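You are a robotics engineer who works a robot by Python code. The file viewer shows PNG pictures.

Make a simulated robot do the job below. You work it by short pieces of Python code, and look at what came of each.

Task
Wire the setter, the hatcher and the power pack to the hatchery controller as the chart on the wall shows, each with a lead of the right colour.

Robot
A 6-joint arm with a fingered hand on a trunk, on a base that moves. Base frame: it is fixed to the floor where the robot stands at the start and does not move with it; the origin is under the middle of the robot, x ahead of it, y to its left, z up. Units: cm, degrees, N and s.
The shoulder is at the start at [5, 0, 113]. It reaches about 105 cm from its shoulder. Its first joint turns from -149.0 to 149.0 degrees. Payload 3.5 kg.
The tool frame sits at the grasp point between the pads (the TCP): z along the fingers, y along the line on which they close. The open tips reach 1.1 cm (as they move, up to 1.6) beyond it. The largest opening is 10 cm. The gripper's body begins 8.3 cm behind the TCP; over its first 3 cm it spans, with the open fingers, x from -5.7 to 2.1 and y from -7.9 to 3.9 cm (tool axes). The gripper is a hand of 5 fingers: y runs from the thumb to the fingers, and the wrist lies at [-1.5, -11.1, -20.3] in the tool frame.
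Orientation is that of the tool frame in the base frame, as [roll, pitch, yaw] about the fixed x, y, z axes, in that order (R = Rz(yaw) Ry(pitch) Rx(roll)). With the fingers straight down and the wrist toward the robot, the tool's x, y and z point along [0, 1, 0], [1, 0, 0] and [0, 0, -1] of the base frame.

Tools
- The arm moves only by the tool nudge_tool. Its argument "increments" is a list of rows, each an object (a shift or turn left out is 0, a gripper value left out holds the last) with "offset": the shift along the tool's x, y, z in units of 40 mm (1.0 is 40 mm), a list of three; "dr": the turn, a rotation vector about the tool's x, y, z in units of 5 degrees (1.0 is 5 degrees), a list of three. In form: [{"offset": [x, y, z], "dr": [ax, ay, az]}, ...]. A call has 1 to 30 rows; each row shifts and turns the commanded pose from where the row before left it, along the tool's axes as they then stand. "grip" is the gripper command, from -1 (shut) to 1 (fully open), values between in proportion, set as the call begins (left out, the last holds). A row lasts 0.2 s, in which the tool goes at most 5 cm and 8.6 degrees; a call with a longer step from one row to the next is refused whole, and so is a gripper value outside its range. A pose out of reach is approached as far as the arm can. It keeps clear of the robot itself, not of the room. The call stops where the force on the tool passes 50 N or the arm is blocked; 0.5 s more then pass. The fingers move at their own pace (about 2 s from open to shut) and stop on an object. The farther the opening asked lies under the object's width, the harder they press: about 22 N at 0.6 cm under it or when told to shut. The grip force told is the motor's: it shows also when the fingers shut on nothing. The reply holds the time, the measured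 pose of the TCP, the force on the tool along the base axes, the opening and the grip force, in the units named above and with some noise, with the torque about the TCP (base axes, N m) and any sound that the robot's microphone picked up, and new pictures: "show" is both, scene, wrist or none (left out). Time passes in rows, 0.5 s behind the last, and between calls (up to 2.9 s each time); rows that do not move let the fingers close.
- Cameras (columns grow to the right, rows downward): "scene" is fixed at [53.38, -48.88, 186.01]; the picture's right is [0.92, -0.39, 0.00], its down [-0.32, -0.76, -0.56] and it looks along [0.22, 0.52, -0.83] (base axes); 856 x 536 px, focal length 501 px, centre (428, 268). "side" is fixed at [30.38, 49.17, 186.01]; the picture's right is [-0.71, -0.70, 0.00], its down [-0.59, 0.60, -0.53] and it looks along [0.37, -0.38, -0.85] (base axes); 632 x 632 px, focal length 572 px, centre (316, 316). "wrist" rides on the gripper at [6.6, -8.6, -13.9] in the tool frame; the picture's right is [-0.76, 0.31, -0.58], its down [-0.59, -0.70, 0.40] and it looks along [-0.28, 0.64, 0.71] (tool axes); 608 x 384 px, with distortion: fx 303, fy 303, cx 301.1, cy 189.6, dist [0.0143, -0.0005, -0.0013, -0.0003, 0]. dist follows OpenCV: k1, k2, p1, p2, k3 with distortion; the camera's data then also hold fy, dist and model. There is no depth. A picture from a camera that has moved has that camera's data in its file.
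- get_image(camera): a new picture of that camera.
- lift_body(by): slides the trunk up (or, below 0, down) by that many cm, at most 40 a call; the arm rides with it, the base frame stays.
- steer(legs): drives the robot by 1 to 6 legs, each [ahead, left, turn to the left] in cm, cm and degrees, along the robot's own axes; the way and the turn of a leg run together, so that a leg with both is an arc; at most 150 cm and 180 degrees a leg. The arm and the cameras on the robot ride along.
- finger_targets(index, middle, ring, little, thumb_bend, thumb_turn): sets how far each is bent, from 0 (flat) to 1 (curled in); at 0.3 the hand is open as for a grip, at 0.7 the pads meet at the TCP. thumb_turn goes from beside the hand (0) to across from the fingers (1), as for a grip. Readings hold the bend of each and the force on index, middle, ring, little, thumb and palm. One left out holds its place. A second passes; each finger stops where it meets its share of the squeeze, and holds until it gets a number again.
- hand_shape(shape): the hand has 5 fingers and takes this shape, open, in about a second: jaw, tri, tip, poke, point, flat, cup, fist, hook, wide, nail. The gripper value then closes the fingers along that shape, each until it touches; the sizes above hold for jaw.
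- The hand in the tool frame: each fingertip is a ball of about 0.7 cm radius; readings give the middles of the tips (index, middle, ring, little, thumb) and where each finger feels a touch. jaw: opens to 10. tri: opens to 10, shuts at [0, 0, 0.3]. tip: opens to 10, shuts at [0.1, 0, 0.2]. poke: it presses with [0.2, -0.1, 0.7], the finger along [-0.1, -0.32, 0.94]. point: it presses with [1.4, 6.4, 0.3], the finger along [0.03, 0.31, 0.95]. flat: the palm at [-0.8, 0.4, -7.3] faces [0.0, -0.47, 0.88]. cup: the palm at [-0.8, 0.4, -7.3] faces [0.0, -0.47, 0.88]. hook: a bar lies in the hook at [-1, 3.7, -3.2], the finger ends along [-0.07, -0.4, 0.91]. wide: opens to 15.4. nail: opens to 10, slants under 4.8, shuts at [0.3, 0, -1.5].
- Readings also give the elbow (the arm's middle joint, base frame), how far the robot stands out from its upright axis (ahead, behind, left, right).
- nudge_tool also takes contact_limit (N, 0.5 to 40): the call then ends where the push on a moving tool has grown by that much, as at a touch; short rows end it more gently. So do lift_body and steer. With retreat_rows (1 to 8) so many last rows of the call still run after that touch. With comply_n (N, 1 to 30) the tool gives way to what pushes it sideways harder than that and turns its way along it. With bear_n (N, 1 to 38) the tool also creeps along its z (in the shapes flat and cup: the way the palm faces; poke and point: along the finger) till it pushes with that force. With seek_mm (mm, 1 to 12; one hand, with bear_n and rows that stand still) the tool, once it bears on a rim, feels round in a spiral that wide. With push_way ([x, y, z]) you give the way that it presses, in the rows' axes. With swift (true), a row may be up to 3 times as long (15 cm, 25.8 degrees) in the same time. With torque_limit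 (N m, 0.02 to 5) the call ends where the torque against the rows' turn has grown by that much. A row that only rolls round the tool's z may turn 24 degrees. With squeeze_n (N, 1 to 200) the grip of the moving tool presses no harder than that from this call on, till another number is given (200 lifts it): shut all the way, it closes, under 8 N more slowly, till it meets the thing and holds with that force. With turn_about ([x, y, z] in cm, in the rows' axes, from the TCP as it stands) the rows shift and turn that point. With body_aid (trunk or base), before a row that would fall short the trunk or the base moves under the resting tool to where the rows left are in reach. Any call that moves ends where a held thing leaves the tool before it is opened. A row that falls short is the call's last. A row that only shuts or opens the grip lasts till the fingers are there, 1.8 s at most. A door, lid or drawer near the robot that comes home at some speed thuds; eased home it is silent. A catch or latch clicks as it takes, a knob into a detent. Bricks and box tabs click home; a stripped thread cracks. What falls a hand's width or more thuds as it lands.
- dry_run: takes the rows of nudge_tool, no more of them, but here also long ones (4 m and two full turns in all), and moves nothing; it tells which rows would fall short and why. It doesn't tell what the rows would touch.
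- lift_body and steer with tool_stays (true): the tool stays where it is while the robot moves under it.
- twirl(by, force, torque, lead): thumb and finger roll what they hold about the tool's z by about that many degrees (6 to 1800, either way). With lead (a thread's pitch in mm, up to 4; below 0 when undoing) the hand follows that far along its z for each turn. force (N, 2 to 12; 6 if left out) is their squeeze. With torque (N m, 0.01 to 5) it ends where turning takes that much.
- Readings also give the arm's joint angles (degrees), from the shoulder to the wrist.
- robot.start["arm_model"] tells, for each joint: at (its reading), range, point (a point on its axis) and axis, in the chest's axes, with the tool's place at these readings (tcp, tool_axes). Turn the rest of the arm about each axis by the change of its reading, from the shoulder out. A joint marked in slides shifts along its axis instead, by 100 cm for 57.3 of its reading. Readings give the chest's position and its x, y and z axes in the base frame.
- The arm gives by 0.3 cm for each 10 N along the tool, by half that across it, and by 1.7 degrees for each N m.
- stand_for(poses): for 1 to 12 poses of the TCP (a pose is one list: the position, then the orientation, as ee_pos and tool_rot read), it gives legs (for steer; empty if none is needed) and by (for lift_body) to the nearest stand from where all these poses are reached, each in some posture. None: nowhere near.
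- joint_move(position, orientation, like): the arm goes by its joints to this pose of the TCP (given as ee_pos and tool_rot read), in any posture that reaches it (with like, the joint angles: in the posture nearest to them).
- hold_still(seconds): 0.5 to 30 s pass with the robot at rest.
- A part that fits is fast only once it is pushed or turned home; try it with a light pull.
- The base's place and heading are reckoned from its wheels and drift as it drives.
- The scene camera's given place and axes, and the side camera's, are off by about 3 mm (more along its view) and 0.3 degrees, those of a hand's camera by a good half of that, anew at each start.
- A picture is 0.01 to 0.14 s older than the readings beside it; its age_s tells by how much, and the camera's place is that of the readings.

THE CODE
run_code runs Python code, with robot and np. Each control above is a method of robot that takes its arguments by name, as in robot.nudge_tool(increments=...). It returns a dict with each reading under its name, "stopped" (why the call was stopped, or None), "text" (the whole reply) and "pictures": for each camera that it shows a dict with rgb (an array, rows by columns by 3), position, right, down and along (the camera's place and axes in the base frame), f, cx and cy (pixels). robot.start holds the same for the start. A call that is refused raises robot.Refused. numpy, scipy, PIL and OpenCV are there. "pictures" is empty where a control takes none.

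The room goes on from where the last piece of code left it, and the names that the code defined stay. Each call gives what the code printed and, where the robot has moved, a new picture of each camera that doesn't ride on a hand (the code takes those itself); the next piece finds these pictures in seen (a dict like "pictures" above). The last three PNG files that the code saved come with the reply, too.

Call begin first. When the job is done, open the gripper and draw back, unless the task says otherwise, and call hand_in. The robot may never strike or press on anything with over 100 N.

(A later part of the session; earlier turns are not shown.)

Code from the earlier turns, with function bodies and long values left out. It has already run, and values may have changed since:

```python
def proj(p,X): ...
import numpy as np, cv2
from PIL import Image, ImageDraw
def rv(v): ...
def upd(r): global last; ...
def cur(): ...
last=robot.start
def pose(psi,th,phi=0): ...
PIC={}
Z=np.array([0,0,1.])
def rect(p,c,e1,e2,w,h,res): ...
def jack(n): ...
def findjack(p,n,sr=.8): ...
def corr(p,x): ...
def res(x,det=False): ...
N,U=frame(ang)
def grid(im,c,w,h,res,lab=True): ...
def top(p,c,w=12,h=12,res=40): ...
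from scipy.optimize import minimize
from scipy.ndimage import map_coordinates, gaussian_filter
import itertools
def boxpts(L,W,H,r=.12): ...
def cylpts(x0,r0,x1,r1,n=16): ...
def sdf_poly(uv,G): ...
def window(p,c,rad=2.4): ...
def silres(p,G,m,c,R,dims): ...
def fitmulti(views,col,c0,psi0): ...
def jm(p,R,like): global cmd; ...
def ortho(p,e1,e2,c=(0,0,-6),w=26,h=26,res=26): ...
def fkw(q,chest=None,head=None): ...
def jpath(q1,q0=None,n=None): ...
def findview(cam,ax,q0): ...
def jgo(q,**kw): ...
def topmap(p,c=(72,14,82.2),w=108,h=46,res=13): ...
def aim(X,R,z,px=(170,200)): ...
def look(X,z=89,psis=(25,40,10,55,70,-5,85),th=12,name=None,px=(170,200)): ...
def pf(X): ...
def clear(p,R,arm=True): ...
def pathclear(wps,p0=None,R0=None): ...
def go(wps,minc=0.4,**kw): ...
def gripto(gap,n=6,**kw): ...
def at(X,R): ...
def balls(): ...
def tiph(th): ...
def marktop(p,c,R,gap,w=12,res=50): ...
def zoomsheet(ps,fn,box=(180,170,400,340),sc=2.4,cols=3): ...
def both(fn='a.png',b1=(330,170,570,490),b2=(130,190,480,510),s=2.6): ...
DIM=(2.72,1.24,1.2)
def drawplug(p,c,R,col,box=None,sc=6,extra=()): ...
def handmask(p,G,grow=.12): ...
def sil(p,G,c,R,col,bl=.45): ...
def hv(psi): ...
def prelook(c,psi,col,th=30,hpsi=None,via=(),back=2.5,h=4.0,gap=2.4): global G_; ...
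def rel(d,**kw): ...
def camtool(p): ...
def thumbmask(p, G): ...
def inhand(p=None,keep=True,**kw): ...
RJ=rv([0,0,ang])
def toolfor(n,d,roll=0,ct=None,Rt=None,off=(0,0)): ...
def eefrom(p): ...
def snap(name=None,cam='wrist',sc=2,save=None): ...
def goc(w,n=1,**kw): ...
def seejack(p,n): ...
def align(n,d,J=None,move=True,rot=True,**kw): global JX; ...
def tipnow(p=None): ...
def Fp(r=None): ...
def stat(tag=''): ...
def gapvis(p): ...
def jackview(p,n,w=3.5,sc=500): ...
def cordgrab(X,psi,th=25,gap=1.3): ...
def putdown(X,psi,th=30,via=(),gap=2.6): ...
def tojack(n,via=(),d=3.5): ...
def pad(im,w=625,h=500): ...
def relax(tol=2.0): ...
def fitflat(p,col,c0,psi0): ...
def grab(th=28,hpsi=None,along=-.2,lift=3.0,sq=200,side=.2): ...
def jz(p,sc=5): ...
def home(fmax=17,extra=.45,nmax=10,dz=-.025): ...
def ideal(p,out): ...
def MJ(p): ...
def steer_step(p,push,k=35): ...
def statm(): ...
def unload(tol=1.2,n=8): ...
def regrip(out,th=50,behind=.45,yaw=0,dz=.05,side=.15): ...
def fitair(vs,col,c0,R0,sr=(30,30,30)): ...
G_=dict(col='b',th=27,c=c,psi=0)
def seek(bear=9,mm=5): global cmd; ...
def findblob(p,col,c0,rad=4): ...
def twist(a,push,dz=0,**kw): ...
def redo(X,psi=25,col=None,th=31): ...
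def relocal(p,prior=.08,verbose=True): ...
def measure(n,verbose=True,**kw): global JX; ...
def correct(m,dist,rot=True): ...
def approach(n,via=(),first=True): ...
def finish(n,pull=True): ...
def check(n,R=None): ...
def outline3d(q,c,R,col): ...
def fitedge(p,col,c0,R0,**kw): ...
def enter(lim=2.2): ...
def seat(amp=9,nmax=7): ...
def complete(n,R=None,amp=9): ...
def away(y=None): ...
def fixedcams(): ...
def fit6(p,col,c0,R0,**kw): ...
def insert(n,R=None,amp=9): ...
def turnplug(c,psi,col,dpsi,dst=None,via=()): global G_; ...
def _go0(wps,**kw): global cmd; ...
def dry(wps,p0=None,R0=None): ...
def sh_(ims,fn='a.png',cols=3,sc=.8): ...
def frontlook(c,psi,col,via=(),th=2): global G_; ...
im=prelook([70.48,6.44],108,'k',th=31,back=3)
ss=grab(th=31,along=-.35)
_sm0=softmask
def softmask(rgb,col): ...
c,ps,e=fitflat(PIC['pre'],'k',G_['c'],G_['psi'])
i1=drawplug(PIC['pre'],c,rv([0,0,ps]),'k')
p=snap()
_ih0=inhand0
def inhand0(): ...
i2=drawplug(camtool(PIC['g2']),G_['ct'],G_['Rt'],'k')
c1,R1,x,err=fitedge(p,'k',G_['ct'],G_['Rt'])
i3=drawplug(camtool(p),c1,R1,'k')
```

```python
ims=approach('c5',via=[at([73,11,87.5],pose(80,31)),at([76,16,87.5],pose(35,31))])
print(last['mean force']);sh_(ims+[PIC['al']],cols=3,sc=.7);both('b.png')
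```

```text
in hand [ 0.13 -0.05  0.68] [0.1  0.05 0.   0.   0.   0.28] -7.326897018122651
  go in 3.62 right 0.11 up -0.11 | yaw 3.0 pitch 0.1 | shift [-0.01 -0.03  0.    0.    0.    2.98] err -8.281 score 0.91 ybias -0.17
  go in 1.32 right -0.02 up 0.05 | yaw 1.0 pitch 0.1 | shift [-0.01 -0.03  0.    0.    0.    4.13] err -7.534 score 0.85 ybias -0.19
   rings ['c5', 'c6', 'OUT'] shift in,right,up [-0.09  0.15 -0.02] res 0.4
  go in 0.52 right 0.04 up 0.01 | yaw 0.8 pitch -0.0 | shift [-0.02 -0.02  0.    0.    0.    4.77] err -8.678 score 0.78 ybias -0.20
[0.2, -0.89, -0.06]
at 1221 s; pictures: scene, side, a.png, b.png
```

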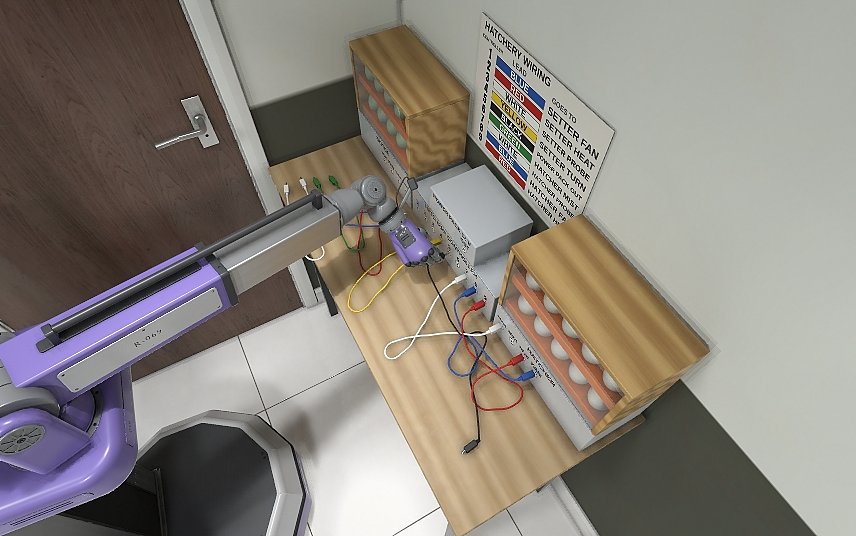

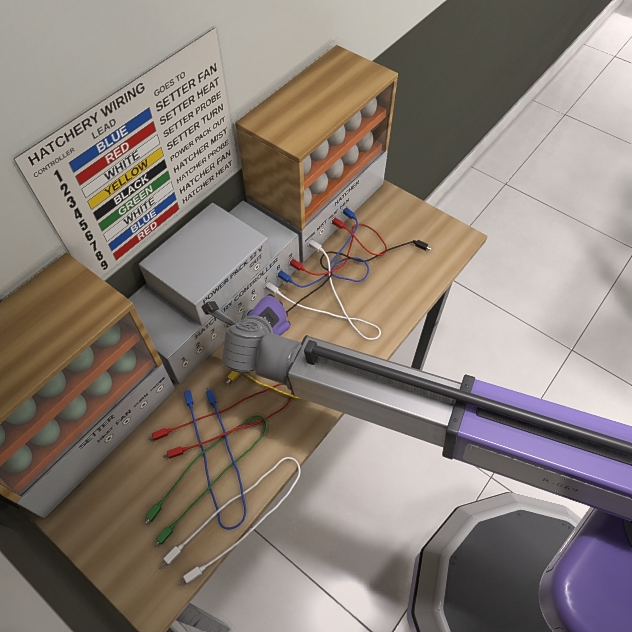

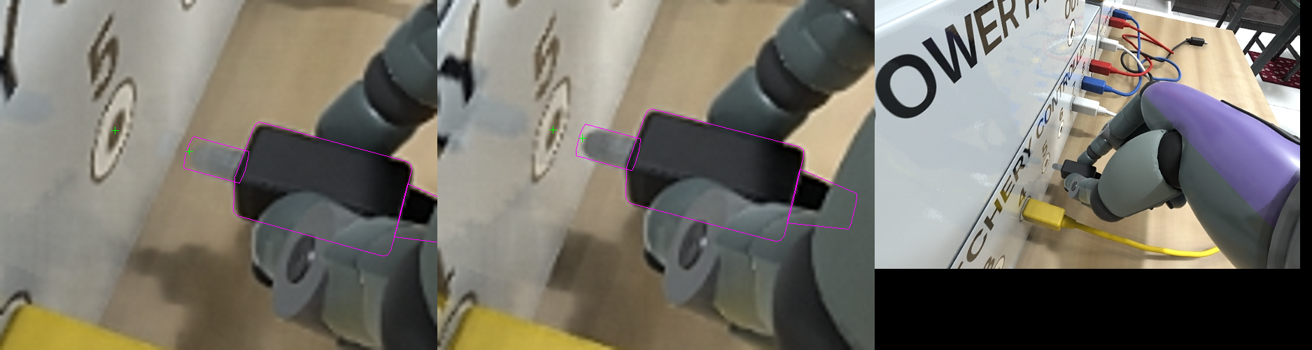

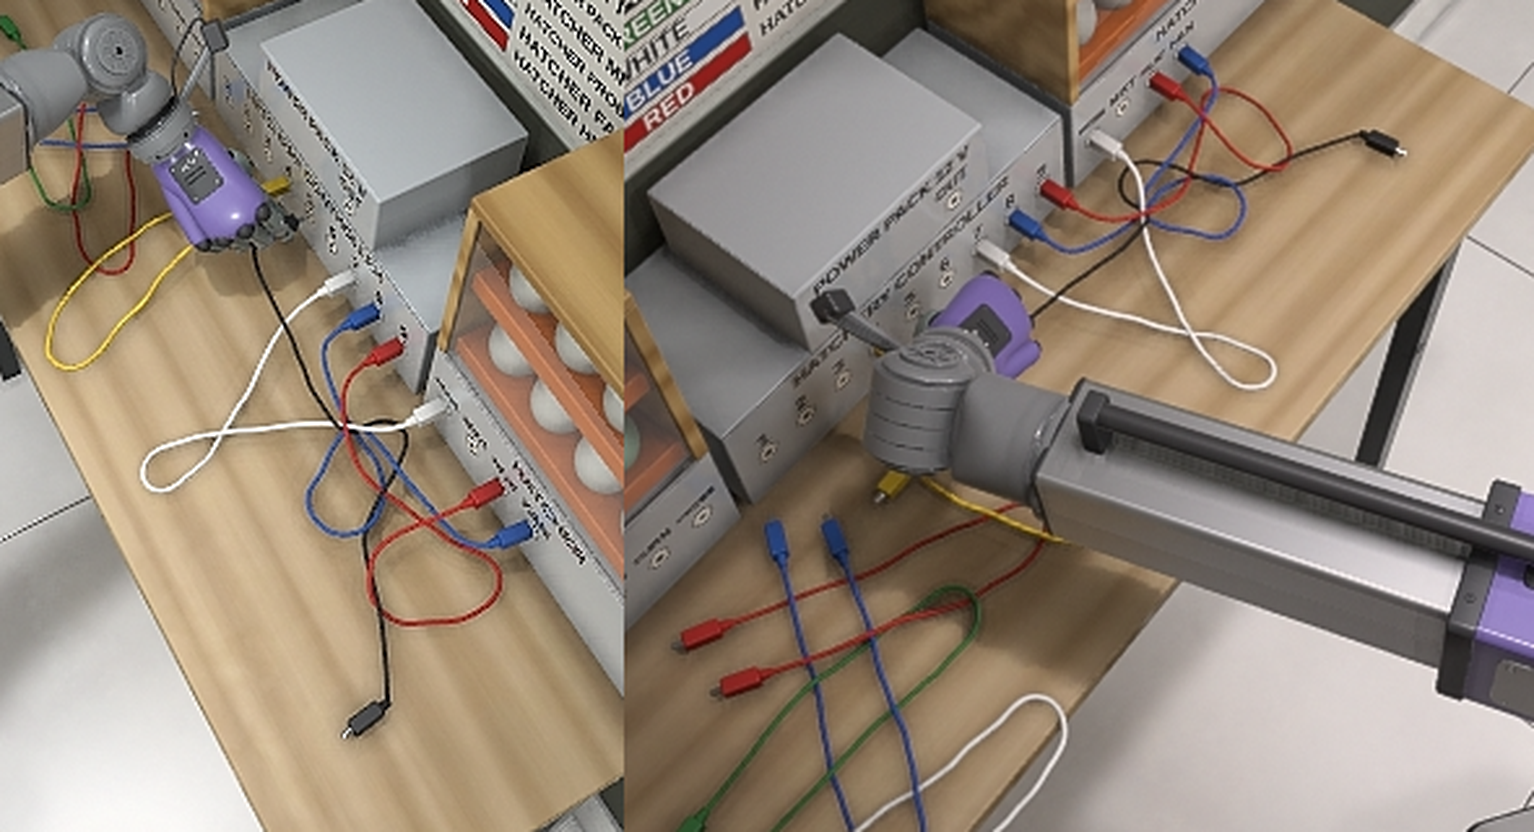

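```python
ims,ok=insert('c5');print(ok);sh_(ims,cols=3,sc=.7)
```

```text
[stop] stopped in row 11: the force on the tool changed by as much as was ask [-2.6, -2.0, 0.0]
 tip in,right,up [ 0.14 -0.   -0.07] F [-2.46  0.84 -0.03] ff 20.5 20.0 gap 0.72
 tip in,right,up [ 0.14 -0.02 -0.07] F [-2.02  0.29 -0.3 ] ff 21.8 21.2 gap 0.67
 tip in,right,up [0.2  0.12 0.09] F [-7.35  0.48  1.02] ff 22.2 22.0 gap 0.67
after entry shift [-0.14  0.06  0.    0.    0.    5.53]
DOUBT
False
at 1227 s; pictures: scene, side, a.png
```

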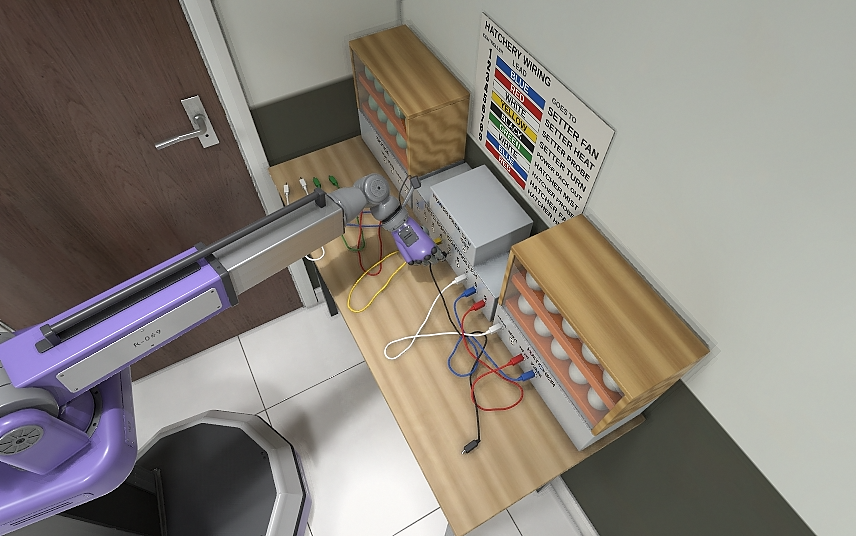

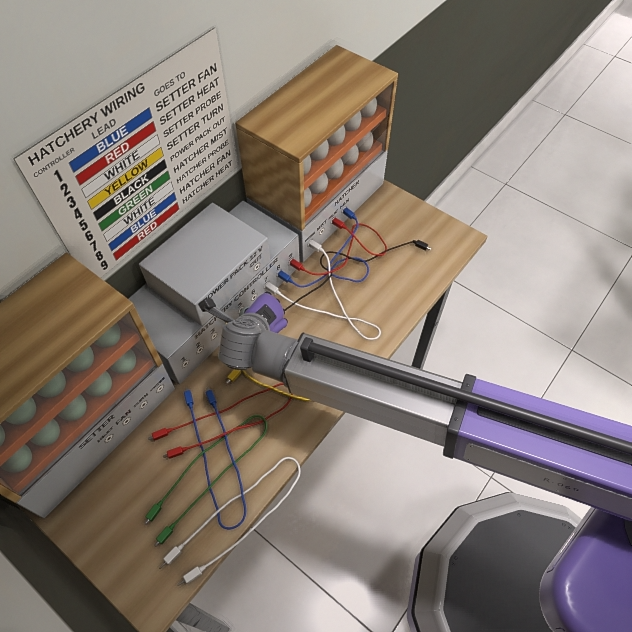

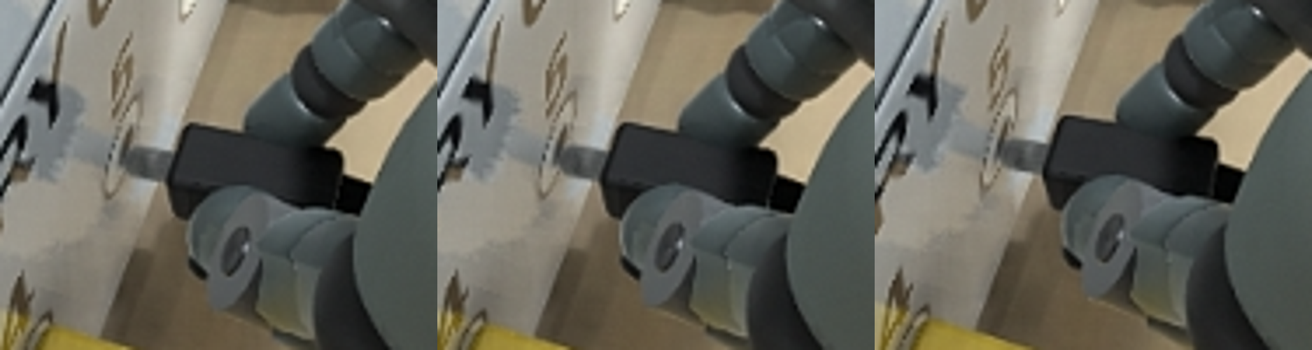

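```python
p0=snap();i0=jz(p0,8)
rel(-N*.8,step=.2);m=measure('c5');i1=m[3]
sh_([i0,i1],cols=2,sc=1)
```

```text
rings ['c5', 'c6', 'OUT'] shift in,right,up [-0.01  0.12  0.09] res 0.5
  go in 0.41 right 0.23 up 0.02 | yaw 0.6 pitch 0.0 | shift [-0.03  0.11  0.    0.    0.    4.57] err -8.151 score 0.79 ybias -0.16
at 1229 s; pictures: scene, side, a.png
```

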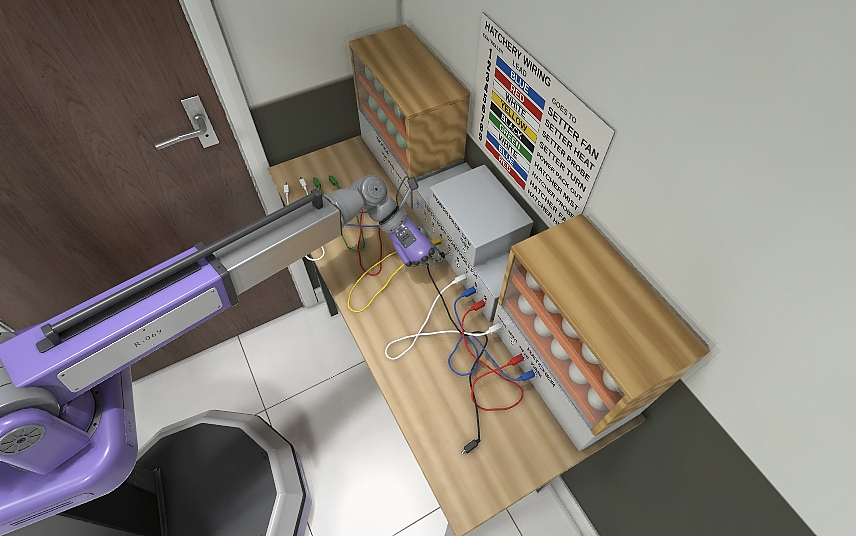

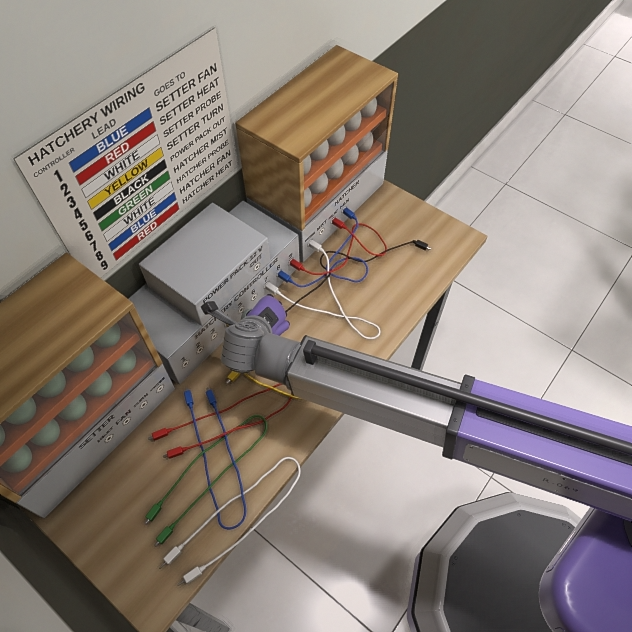

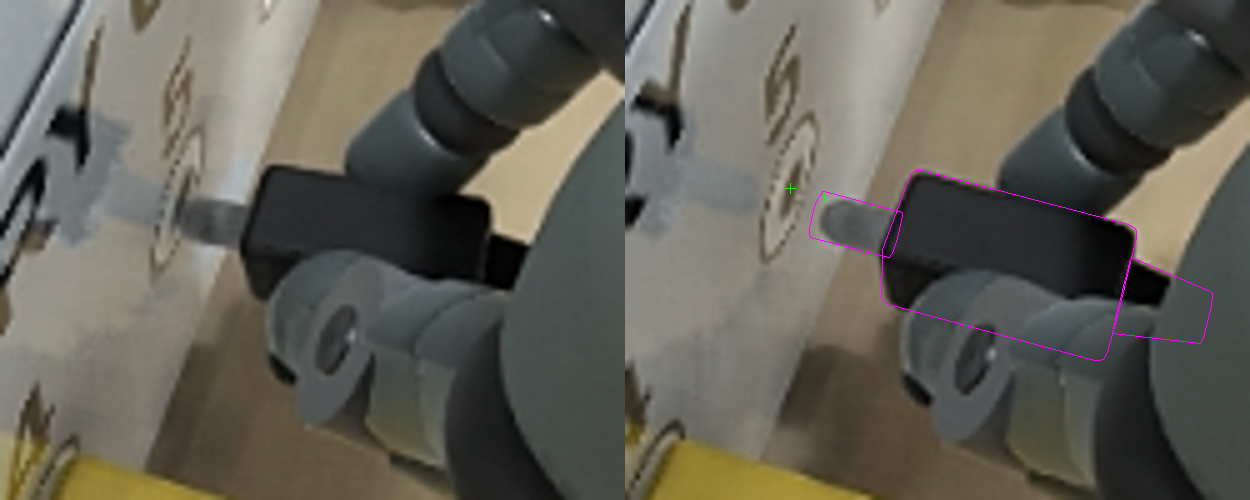

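```python
def realign(n):
    for i in range(4):
        m=measure(n)
        if np.hypot(m[0]@U,m[0][2])<.07: break
        correct(m,.5,rot=False)
    G_['togo']=m[0]@N;return m[3]
i0=realign('c5');print(last['finger forces'])
ims,ok=insert('c5');print(ok);sh_([i0]+ims,cols=4,sc=.6)
```

```text
rings ['c5', 'c6', 'OUT'] shift in,right,up [-0.01  0.11  0.08] res 0.5
  go in 0.41 right 0.23 up 0.02 | yaw 0.6 pitch 0.0 | shift [-0.03  0.11  0.    0.    0.    4.6 ] err -8.382 score 0.79 ybias -0.16
   rings ['c5', 'c6', 'OUT'] shift in,right,up [-0.07  0.04  0.03] res 0.5
  go in 0.51 right -0.08 up -0.05 | yaw 0.3 pitch -0.1 | shift [-0.03  0.1   0.    0.    0.    4.31] err -8.129 score 0.80 ybias -0.15
   rings ['c5', 'c6', 'OUT'] shift in,right,up [-0.02  0.1  -0.07] res 0.5
  go in 0.47 right -0.02 up 0.02 | yaw 0.3 pitch -0.0 | shift [-0.03  0.1   0.    0.    0.    4.33] err -8.502 score 0.78 ybias -0.15
[11.7, 0.0, 0.0, 0.1, 11.0, 0.1]
  [stop] stopped in row 10: the force on the tool changed by as much as was ask [-0.3, -0.9, 0.8]
 tip in,right,up [ 0.1   0.12 -0.08] F [-0.37  0.79  0.01] ff 11.5 10.6 gap 0.6
 tip in,right,up [ 0.27  0.1  -0.08] F [-2.53  0.32  0.43] ff 22.1 20.7 gap 0.51
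 tip in,right,up [0.32 0.16 0.04] F [-4.24  0.24  0.58] ff 21.8 21.9 gap 0.49
 tip in,right,up [0.32 0.17 0.11] F [-7.06  0.19  1.77] ff 22.3 21.9 gap 0.45
after entry shift [-0.23 -0.07  0.    0.    0.    8.27]
DOUBT
False
at 1239 s; pictures: scene, side, a.png
```

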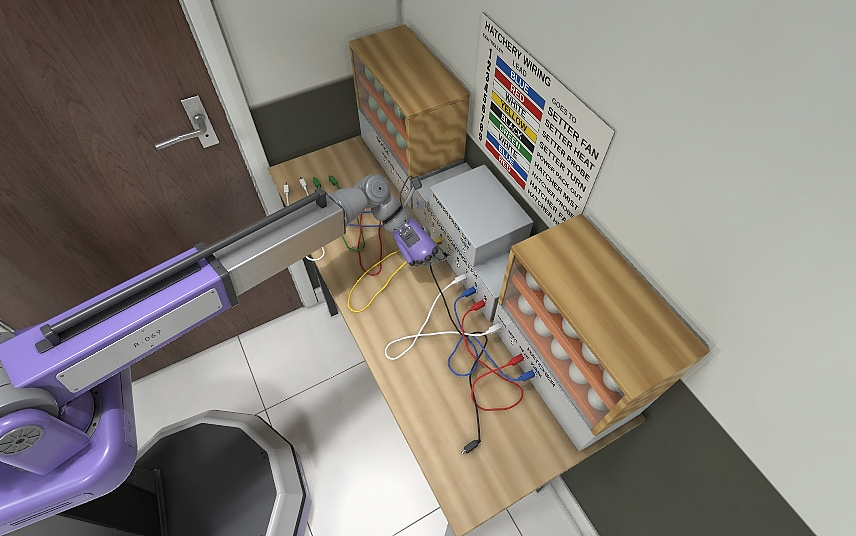

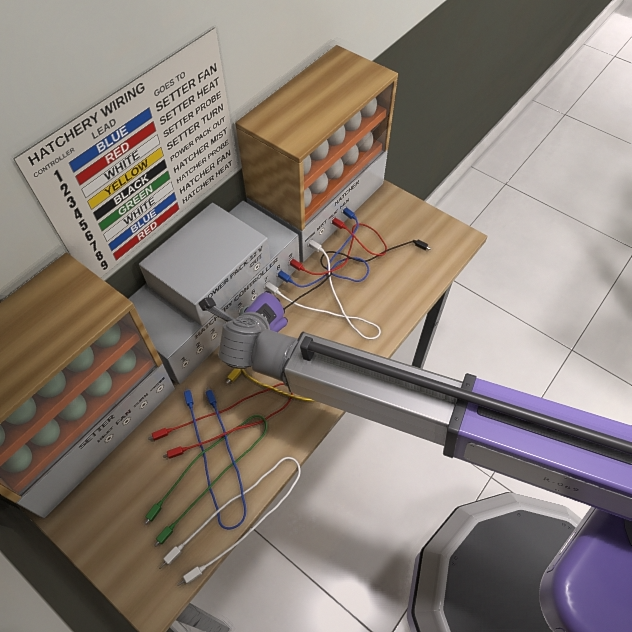

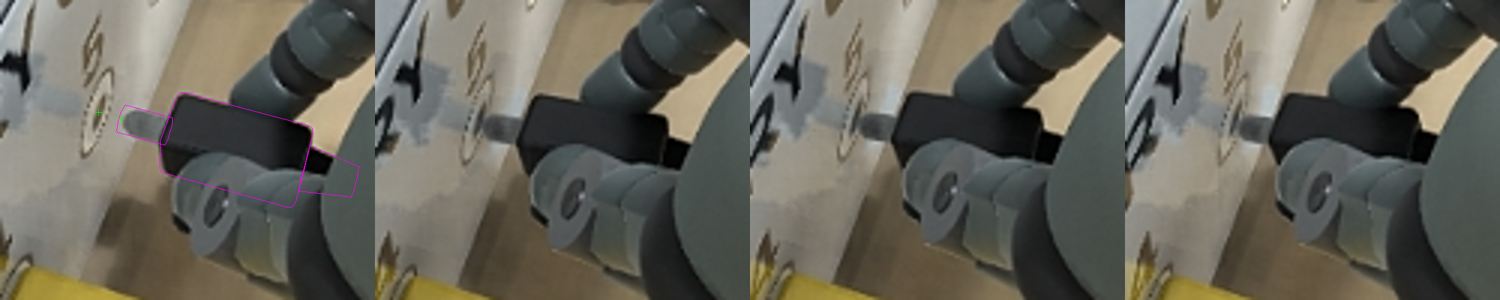

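```python
def normals(n=12):
    A=[];Fs=[]
    for i in range(n):
        r=upd(robot.hold_still(seconds=.5));t=r['touch'];ft=r['fingertips']
        A.append(np.r_[np.array(t[0])-ft[0],np.array(t[4])-ft[4],ft[0],ft[4]]);Fs.append(Fp())
    A=np.array(A);a=A.mean(0);R=cur()[1]
    print('index n',a[:3],'thumb n',a[3:6],'sd',A.std(0)[:3],'tips',a[6:9],a[9:],'F',np.mean(Fs,0))
    for v in(-a[:3],a[3:6]):
        w=R@v/np.linalg.norm(v);print('   plug yaw',round(np.degrees(np.arctan2(w@N,-w@U)),1),'roll',round(np.degrees(np.arcsin(w[2])),1))
    return a
a=normals()
p=snap();Image.fromarray(jz(p,10)).save('a.png')
s=snap('ts','scene');uv=proj(s,jack('c5'))[0].astype(int);Image.fromarray(s['rgb'][uv[1]-20:uv[1]+25,uv[0]-35:uv[0]+15]).resize((800,720),Image.BICUBIC).save('b.png')
```

```text
index n [-0.02 -0.27  0.01] thumb n [-0.04  0.54  0.09] sd [0.03 0.03 0.05] tips [0.14 1.06 0.27] [ 0.24 -1.04  0.21] F [-7.08  0.14  1.69]
   plug yaw -0.9 roll 4.3
   plug yaw -2.8 roll -9.8
at 1245 s; pictures: scene, side, a.png, b.png
```

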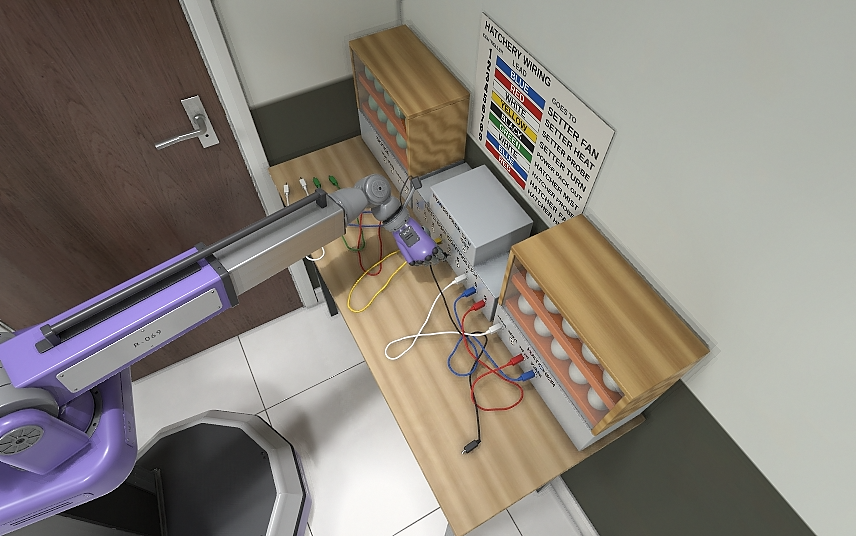

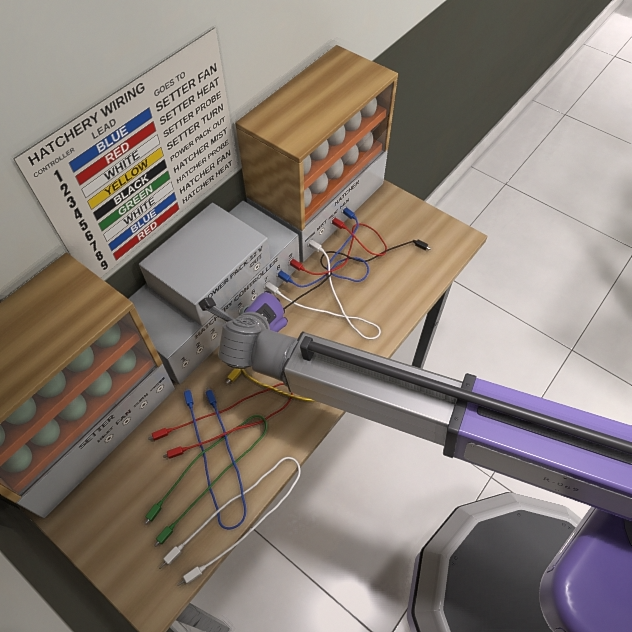

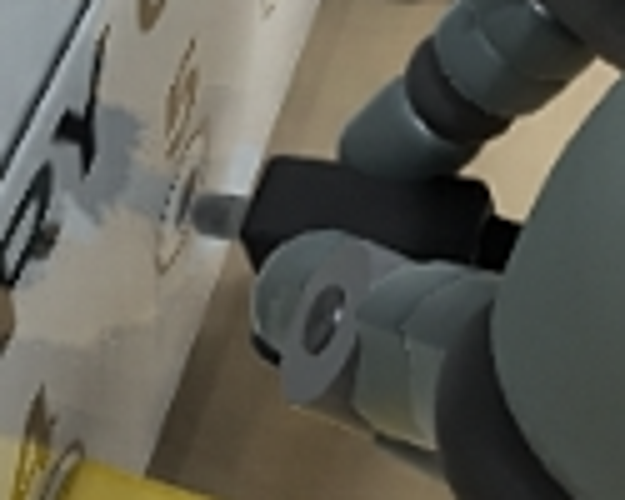

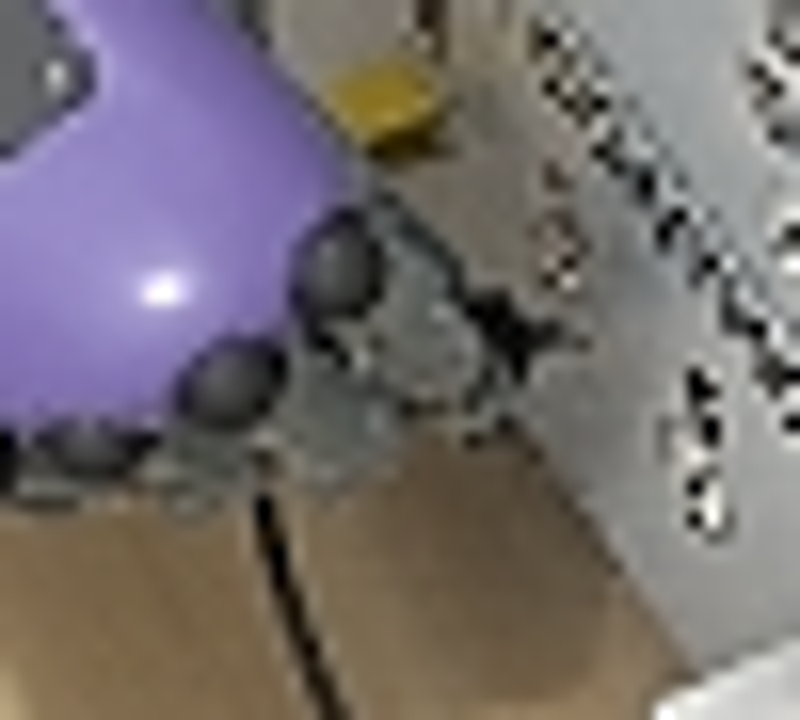

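```python
rel(-N*1.5,step=.3)
def yawtool(n=8):
    """direction of the pinched faces' normal in the tool frame, from the fingertip contacts"""
    A=[]
    for i in range(n):
        r=upd(robot.hold_still(seconds=.5));t=r['touch'];ft=r['fingertips']
        if t[0] is None or t[4] is None: continue
        A.append(np.r_[np.array(ft[0])-t[0],np.array(t[4])-ft[4],ft[0],ft[4]])
    a=np.mean(A,0);return a
def plugpose(x,c0,R0,P):
    Q=R0@rv([0,-x[3]*20,0])@rv([0,0,x[2]*20])@R0.T      # x[3]>0: nose up
    return P+Q@(c0-P)+R0@[x[0],x[1],0],Q@R0
def fit4(p,col,c0,R0,P,yaw0=0.,syaw=1.5):
    q=camtool(p);I=gaussian_filter(p['rgb'].astype(float),(.6,.6,0));S=outline3d(q,c0,R0,col)
    def score(x):
        c,R=plugpose(x,c0,R0,P);uv=proj(q,c+S[:,:3]@R.T)
        a=uv+S[:,3:5]*.8;b=uv-S[:,3:5]*.8
        d=np.sqrt(sum((map_coordinates(I[...,k],a.T[::-1],order=1)-map_coordinates(I[...,k],b.T[::-1],order=1))**2 for k in range(3)))
        return -(S[:,5]*np.sqrt(d+1)).sum()/S[:,5].sum()+.02*(x[0]/.2)**2+.02*(x[1]/.3)**2+.1*((x[2]*20-yaw0)/syaw)**2+.02*(x[3]/.6)**2
    g=sorted((score(x),x) for x in itertools.product(np.arange(-.3,.21,.1),np.arange(-.28,.35,.07),[yaw0/20],np.arange(-1.4,1.41,.2)))
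    best=min((minimize(score,x,method='Nelder-Mead',options=dict(xatol=.003,fatol=1e-3,initial_simplex=np.array(x)+np.vstack([np.zeros(4),np.eye(4)*.05]))) for _,x in g[:3]),key=lambda s:s.fun);x=best.x
    c,R=plugpose(x,c0,R0,P);return c,R,np.array([x[0],x[1],x[2]*20,x[3]*20]),best.fun
a=yawtool(12);print(a);Rt=G_['Rt']
for v in(a[:3],a[3:6]): w=Rt.T@v;print('yaw rel. to grasp',np.degrees(np.arctan2(w[0],-w[1])),'roll',np.degrees(np.arctan2(w[2],-w[1])))
p=snap();P=(a[6:9]+a[9:])/2;ims=[]
for sy in (1.5,4,30):
    c,R,x,err=fit4(p,'k',G_['ct'],Rt,P,0,sy);print(sy,x,err);ims.append(drawplug(camtool(p),c,R,'k'))
sh_(ims,cols=3,sc=.7)
```

```text
[-0.07  0.49 -0.03 -0.03  0.53  0.09  0.04  1.28  0.28  0.25 -1.02  0.33]
yaw rel. to grasp -8.642541397673602 roll -1.1209556174735587
yaw rel. to grasp 2.2027206945514535 roll -9.868371784776476
1.5 [ -0.09  -0.04   1.03 -16.2 ] -6.989601203487725
4 [ -0.11  -0.04   2.51 -14.1 ] -7.093974035882216
30 [ -0.12  -0.05   3.45 -13.13] -7.146650043540033
at 1253 s; pictures: scene, side, a.png
```

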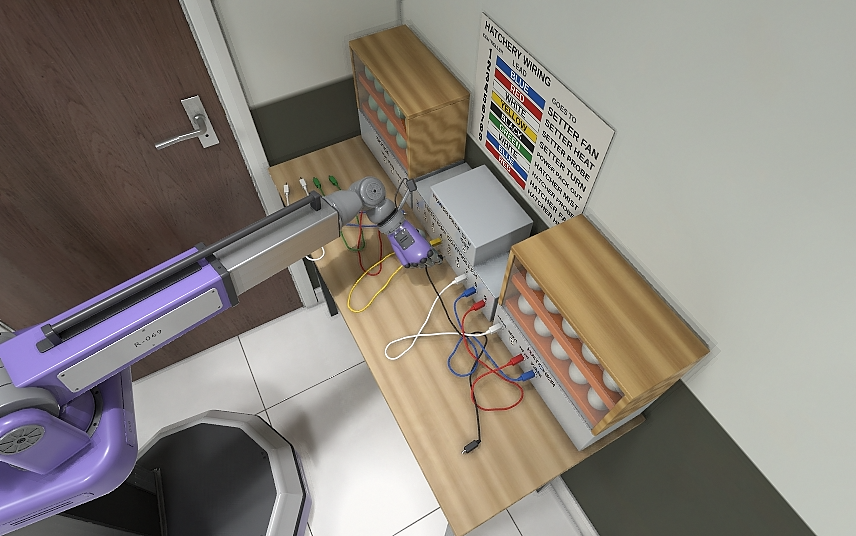

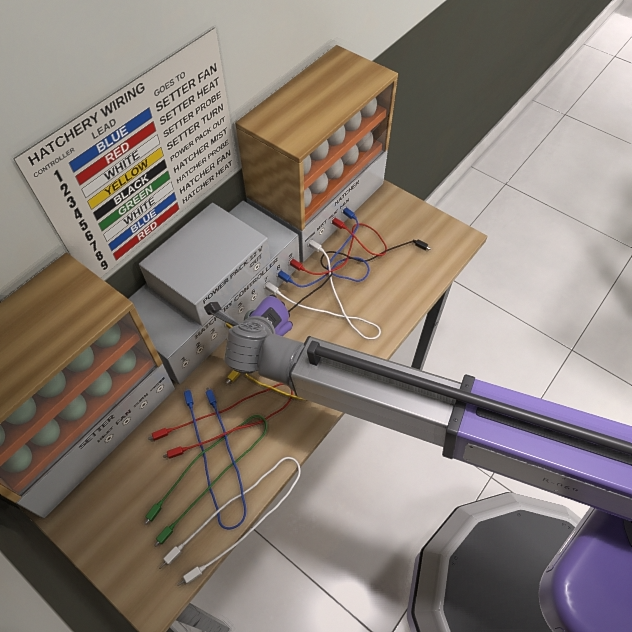

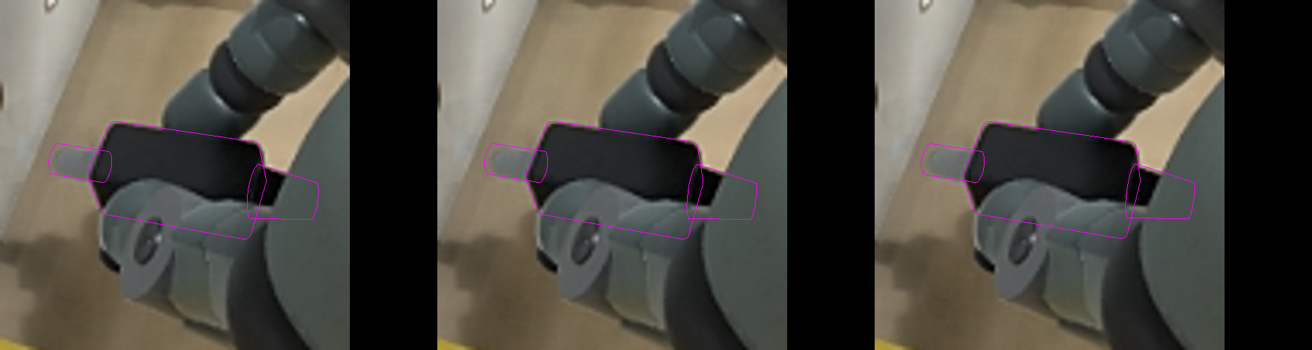

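```python
def fit6(p,col,c0,R0,**kw):
    ft=np.array(last['fingertips']);P=(ft[0]+ft[4])/2
    c,R,x,err=fit4(p,col,c0,R0,P,G_.get('yaw0',0.),3.0);return c,R,np.round(x,2),err
def insert(n,R=None,amp=9):
    ps=enter();p=ps[-1];t=tipnow(p)
    c,Rr,x,err=fit6(p,G_['col'],G_['c1'],G_['R1']);e,Re=p['ee'];ax=Re@Rr[:,0]
    print('after entry shift (x,y,yaw,pitch)',x)
    if t[0]+x[0]<.24 or abs(x[2])>6 or abs(x[3])>9 or x[0]<-.2:
        print('DOUBT');return [jz(q) for q in ps[-3:]],False
    return complete(n,R,amp)
def approach(n,via=(),first=True):
    if first: tojack(n,via=via)
    m=measure(n,False);correct(m,1.3);m=measure(n,False);correct(m,.6);i1=m[3]
    for i in range(4):
        m=measure(n)
        if np.hypot(m[0]@U,m[0][2])<.08 and m[1]@N>np.cos(np.radians(3.5)): break
        correct(m,.55,rot=m[1]@N<np.cos(np.radians(3.5)))
    G_['togo']=m[0]@N;return [i1,m[3]]
rel(-N*.7,step=.3)
ims=approach('c5',first=False);print(last['tool_rot'],last['mean force'],last['finger forces'],clear(*cur()));sh_(ims+[PIC['al']],cols=3,sc=.7)
```

```text
go in 1.76 right -0.31 up 0.76 | yaw -1.9 pitch -15.0 | shift [ -0.1   -0.05   2.13 -14.92] err -7.193 score 0.84 ybias -0.16
  go in 1.40 right 0.02 up 0.03 | yaw -0.9 pitch -4.0 | shift [ -0.05  -0.05   1.21 -18.87] err -6.761 score 0.91 ybias -0.16
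   rings ['c5', 'c6', 'OUT'] shift in,right,up [-0.03  0.04  0.  ] res 0.4
  go in 0.59 right -0.02 up 0.08 | yaw 0.0 pitch -0.6 | shift [ -0.05  -0.05   1.33 -19.29] err -7.524 score 0.88 ybias -0.16
   rings ['c5', 'c6', 'OUT'] shift in,right,up [-0.12  0.05  0.02] res 0.5
  go in 0.55 right -0.03 up 0.02 | yaw 0.1 pitch -0.7 | shift [ -0.05  -0.05   1.41 -19.45] err -7.358 score 0.89 ybias -0.16
[-178.7, -49.7, 3.8] [-0.18, -0.46, 0.02] [10.5, 0.1, 0.0, 0.0, 9.8, 0.0] (3.24, 'ctrl', 0)
at 1261 s; pictures: scene, side, a.png
```

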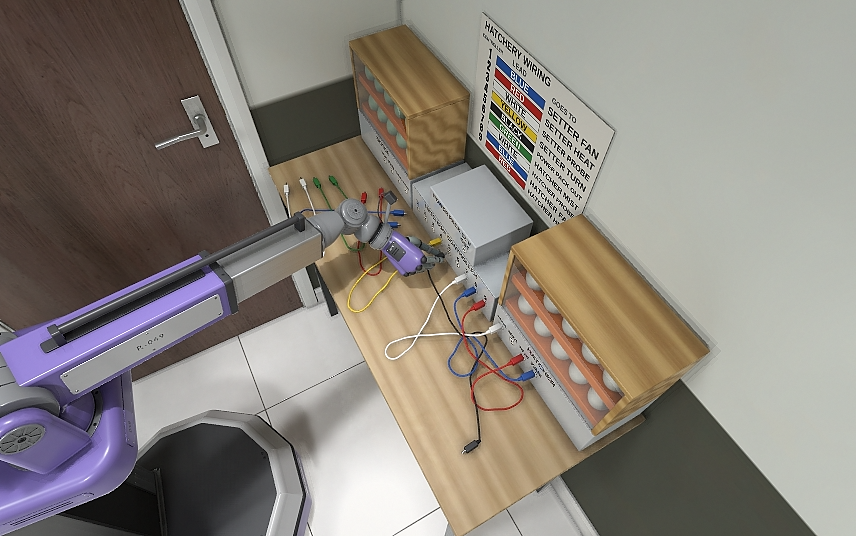

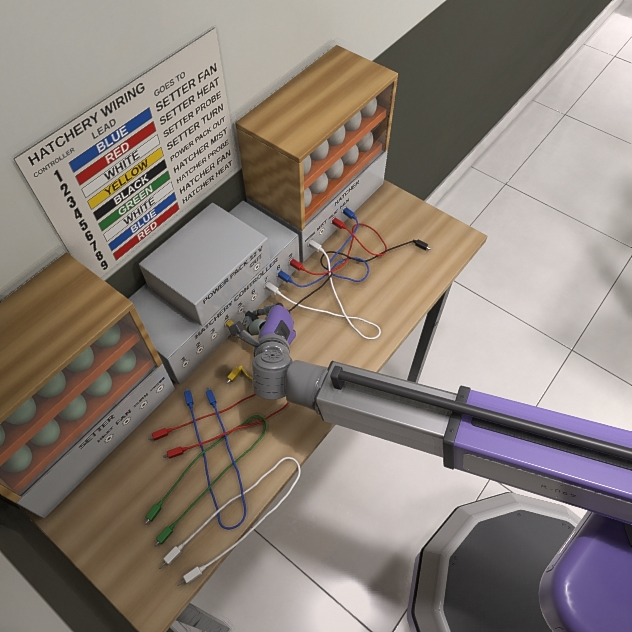

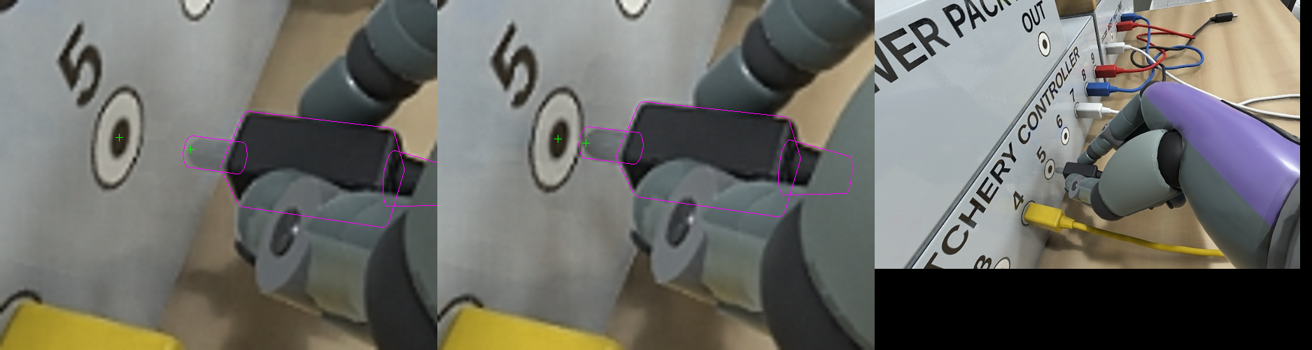

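```python
ims,ok=insert('c5');print(ok);sh_(ims,cols=3,sc=.7)
```

```text
[stop] stopped in row 13: the force on the tool changed by as much as was ask [-2.5, -1.3, -0.5]
 tip in,right,up [ 0.23 -0.06  0.04] F [-1.6   1.53 -0.22] ff 19.4 19.2 gap 0.6
 tip in,right,up [ 0.26 -0.01  0.05] F [-2.91 -0.13 -0.26] ff 22.2 22.4 gap 0.51
 tip in,right,up [0.39 0.02 0.04] F [-4.77  0.2   0.27] ff 22.1 22.2 gap 0.5
after entry shift (x,y,yaw,pitch) [-0.05  0.01 -0.43 -3.84]
 tip in,right,up [0.7  0.08 0.11] F [-8.6  -0.09  0.44] ff 22.0 22.2 gap 0.53
 tip in,right,up [0.99 0.05 0.13] F [-7.13  0.07  0.37] ff 21.0 21.5 gap 0.54
 tip in,right,up [ 1.11 -0.02  0.05] F [-9.76 -1.65  1.08] ff 21.9 23.7 gap 0.72
 tip in,right,up [1.19 0.01 0.17] F [-15.55  -1.83   1.52] ff 21.8 23.7 gap 0.72
unloaded [0.2  1.21 0.76]
pull tip in,right,up [ 1.05 -0.11  0.02] F [ 4.94  0.28 -0.61] ff 20.7 21.1 gap 0.72
again tip in,right,up [ 1.15  0.04 -0.02] F [-2.44 -1.22  1.42] ff 20.2 21.6 gap 0.52
unloaded [ 0.08 -0.8   1.01]
True
at 1304 s; pictures: scene, side, a.png
```

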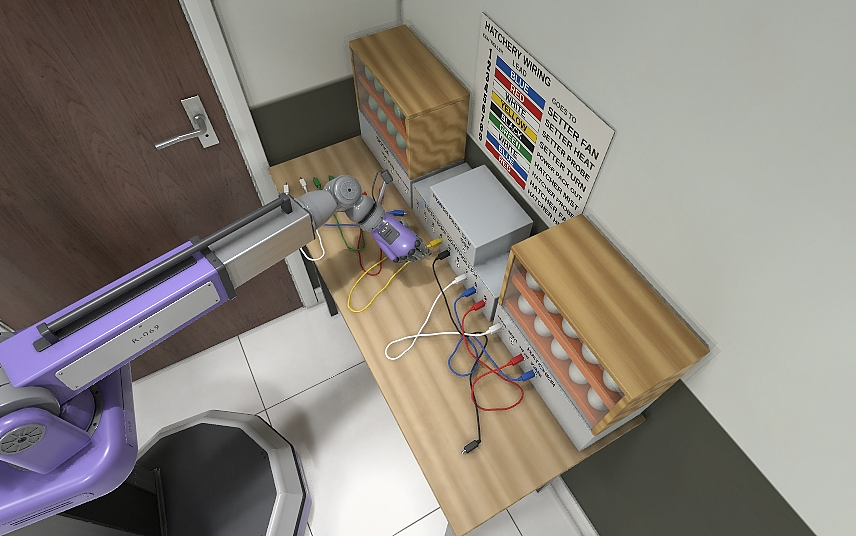

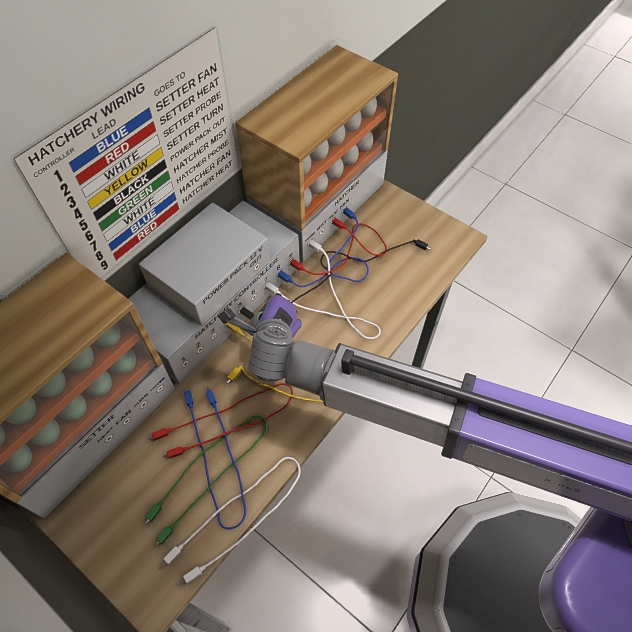

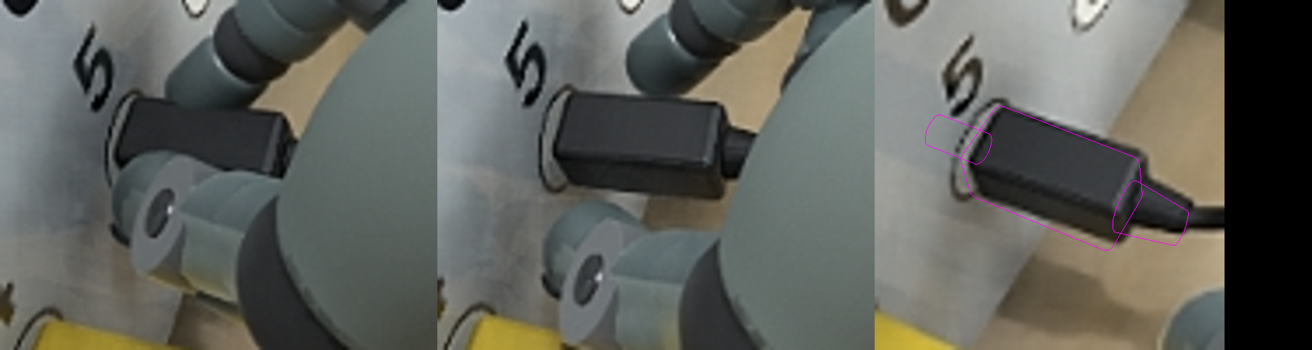

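```python
def ringpts(n,r,k=72):
    a=np.arange(k)*2*np.pi/k;return jack(n)+r*(np.outer(np.cos(a),U)+np.outer(np.sin(a),Z))
def depthfit(p,n,col,sc=7):
    """2-D shift from the jack's own dark ring, then the plug's gap and roll"""
    I=gaussian_filter(p['rgb'].astype(float),(.5,.5,0));L=I.mean(2);samp=lambda A,uv:map_coordinates(A,uv.T[::-1],order=1)
    c0=jack(n)-N*1.36;ub=proj(p,c0+boxpts(3.0,1.45,1.45)@RJ.T)
    best=None
    for RR in (RRING,):
        u0=proj(p,ringpts(n,RR));ui=proj(p,ringpts(n,RR-.15));uo=proj(p,ringpts(n,RR+.15));ok=sdf_poly(ub,u0)>1
        f=lambda s:(2*samp(L,u0[ok]+s)-samp(L,ui[ok]+s)-samp(L,uo[ok]+s)).mean()
        s=min((f(np.array(s)),s) for s in itertools.product(np.arange(-6,6.1,.5),repeat=2))[1];s=minimize(f,s,method='Nelder-Mead');sh=s.x
    q=dict(p);q['cx']=p['cx']+sh[0];q['cy']=p['cy']+sh[1]
    S=outline3d(q,c0,RJ,col);S=S[(S[:,0]<DIM[0]/2+.01)]
    def score(x):
        R=RJ@rv([x[1]*30,0,0])@rv([0,x[3]*20,x[2]*20]);uv=proj(q,jack(n)-N*x[0]+(S[:,:3]-[1.36,0,0])@R.T);a=uv+S[:,3:5]*.8;b=uv-S[:,3:5]*.8
        d=np.sqrt(sum((samp(I[...,k],a)-samp(I[...,k],b))**2 for k in range(3)))
        return -(S[:,5]*np.sqrt(d+1)).sum()/S[:,5].sum()+.1*(x[2]/.1)**2+.1*(x[3]/.1)**2
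    g=min((score(x),x) for x in itertools.product(np.arange(-.2,.7,.05),np.arange(-.6,.61,.15),[0],[0]))[1]
    x=minimize(score,g,method='Nelder-Mead',options=dict(xatol=.003,fatol=1e-3,initial_simplex=np.array(g)+np.vstack([np.zeros(4),np.eye(4)*.04]))).x
    R=RJ@rv([x[1]*30,0,0])@rv([0,x[3]*20,x[2]*20])
    print(n,'ring shift',sh.round(1),round(s.fun),'gap',round(x[0],2),'roll',round(x[1]*30),'yaw,pitch',(x[2:]*20).round(1))
    return drawplug(q,jack(n)-N*x[0]-R[:,0]*1.36,R,col,extra=list(ringpts(n,RRING,12)))
print([k for k in PIC if k.startswith('chk')])
p=PIC['chkc5'];Image.fromarray(rect(p,jack('c6'),-U,-Z,3,3,200)).save('b.png')
```

```text
['chk', 'chkc8', 'chkc7', 'chkhPROBE', 'chkc4', 'chkc9', 'chkhHEAT', 'chkc5']
at 1304 s; pictures: b.png
```

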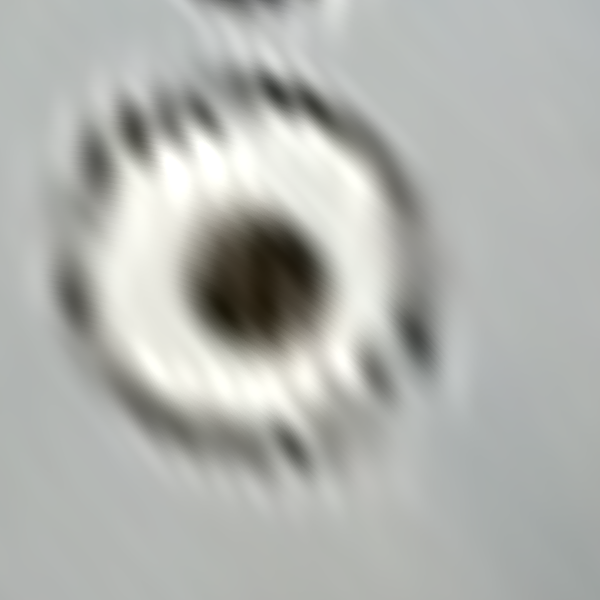

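```python
RRING=.87;COL=dict(c1='b',c2='r',c3='w',c4='y',c5='k',c6='g',c7='w',c8='b',c9='r',hPROBE='w',hMIST='g',hHEAT='r',hFAN='b',sHEAT='r',sFAN='b',sTURN='y',sPROBE='w',OUT='k')
ims=[depthfit(PIC['chk'+n],n,COL[n]) for n in('c8','c7','hPROBE','c4','c9','hHEAT','c5')]
sh_(ims,cols=4,sc=.62)
```

```text
code125:11: RuntimeWarning: Mean of empty slice.
  f=lambda s:(2*samp(L,u0[ok]+s)-samp(L,ui[ok]+s)-samp(L,uo[ok]+s)).mean()
numpy/_core/_methods.py:144: RuntimeWarning: invalid value encountered in scalar divide
  ret = ret.dtype.type(ret / rcount)
Traceback (most recent call last):
  File "code126", line 2, in <module>
    ims=[depthfit(PIC['chk'+n],n,COL[n]) for n in('c8','c7','hPROBE','c4','c9','hHEAT','c5')]
         ~~~~~~~~^^^^^^^^^^^^^^^^^^^^^^^
  File "code125", line 22, in depthfit
    print(n,'ring shift',sh.round(1),round(s.fun),'gap',round(x[0],2),'roll',round(x[1]*30),'yaw,pitch',(x[2:]*20).round(1))
                                     ~~~~~^^^^^^^
ValueError: cannot convert float NaN to integer
at 1304 s; pictures: none, as the robot has not moved
```

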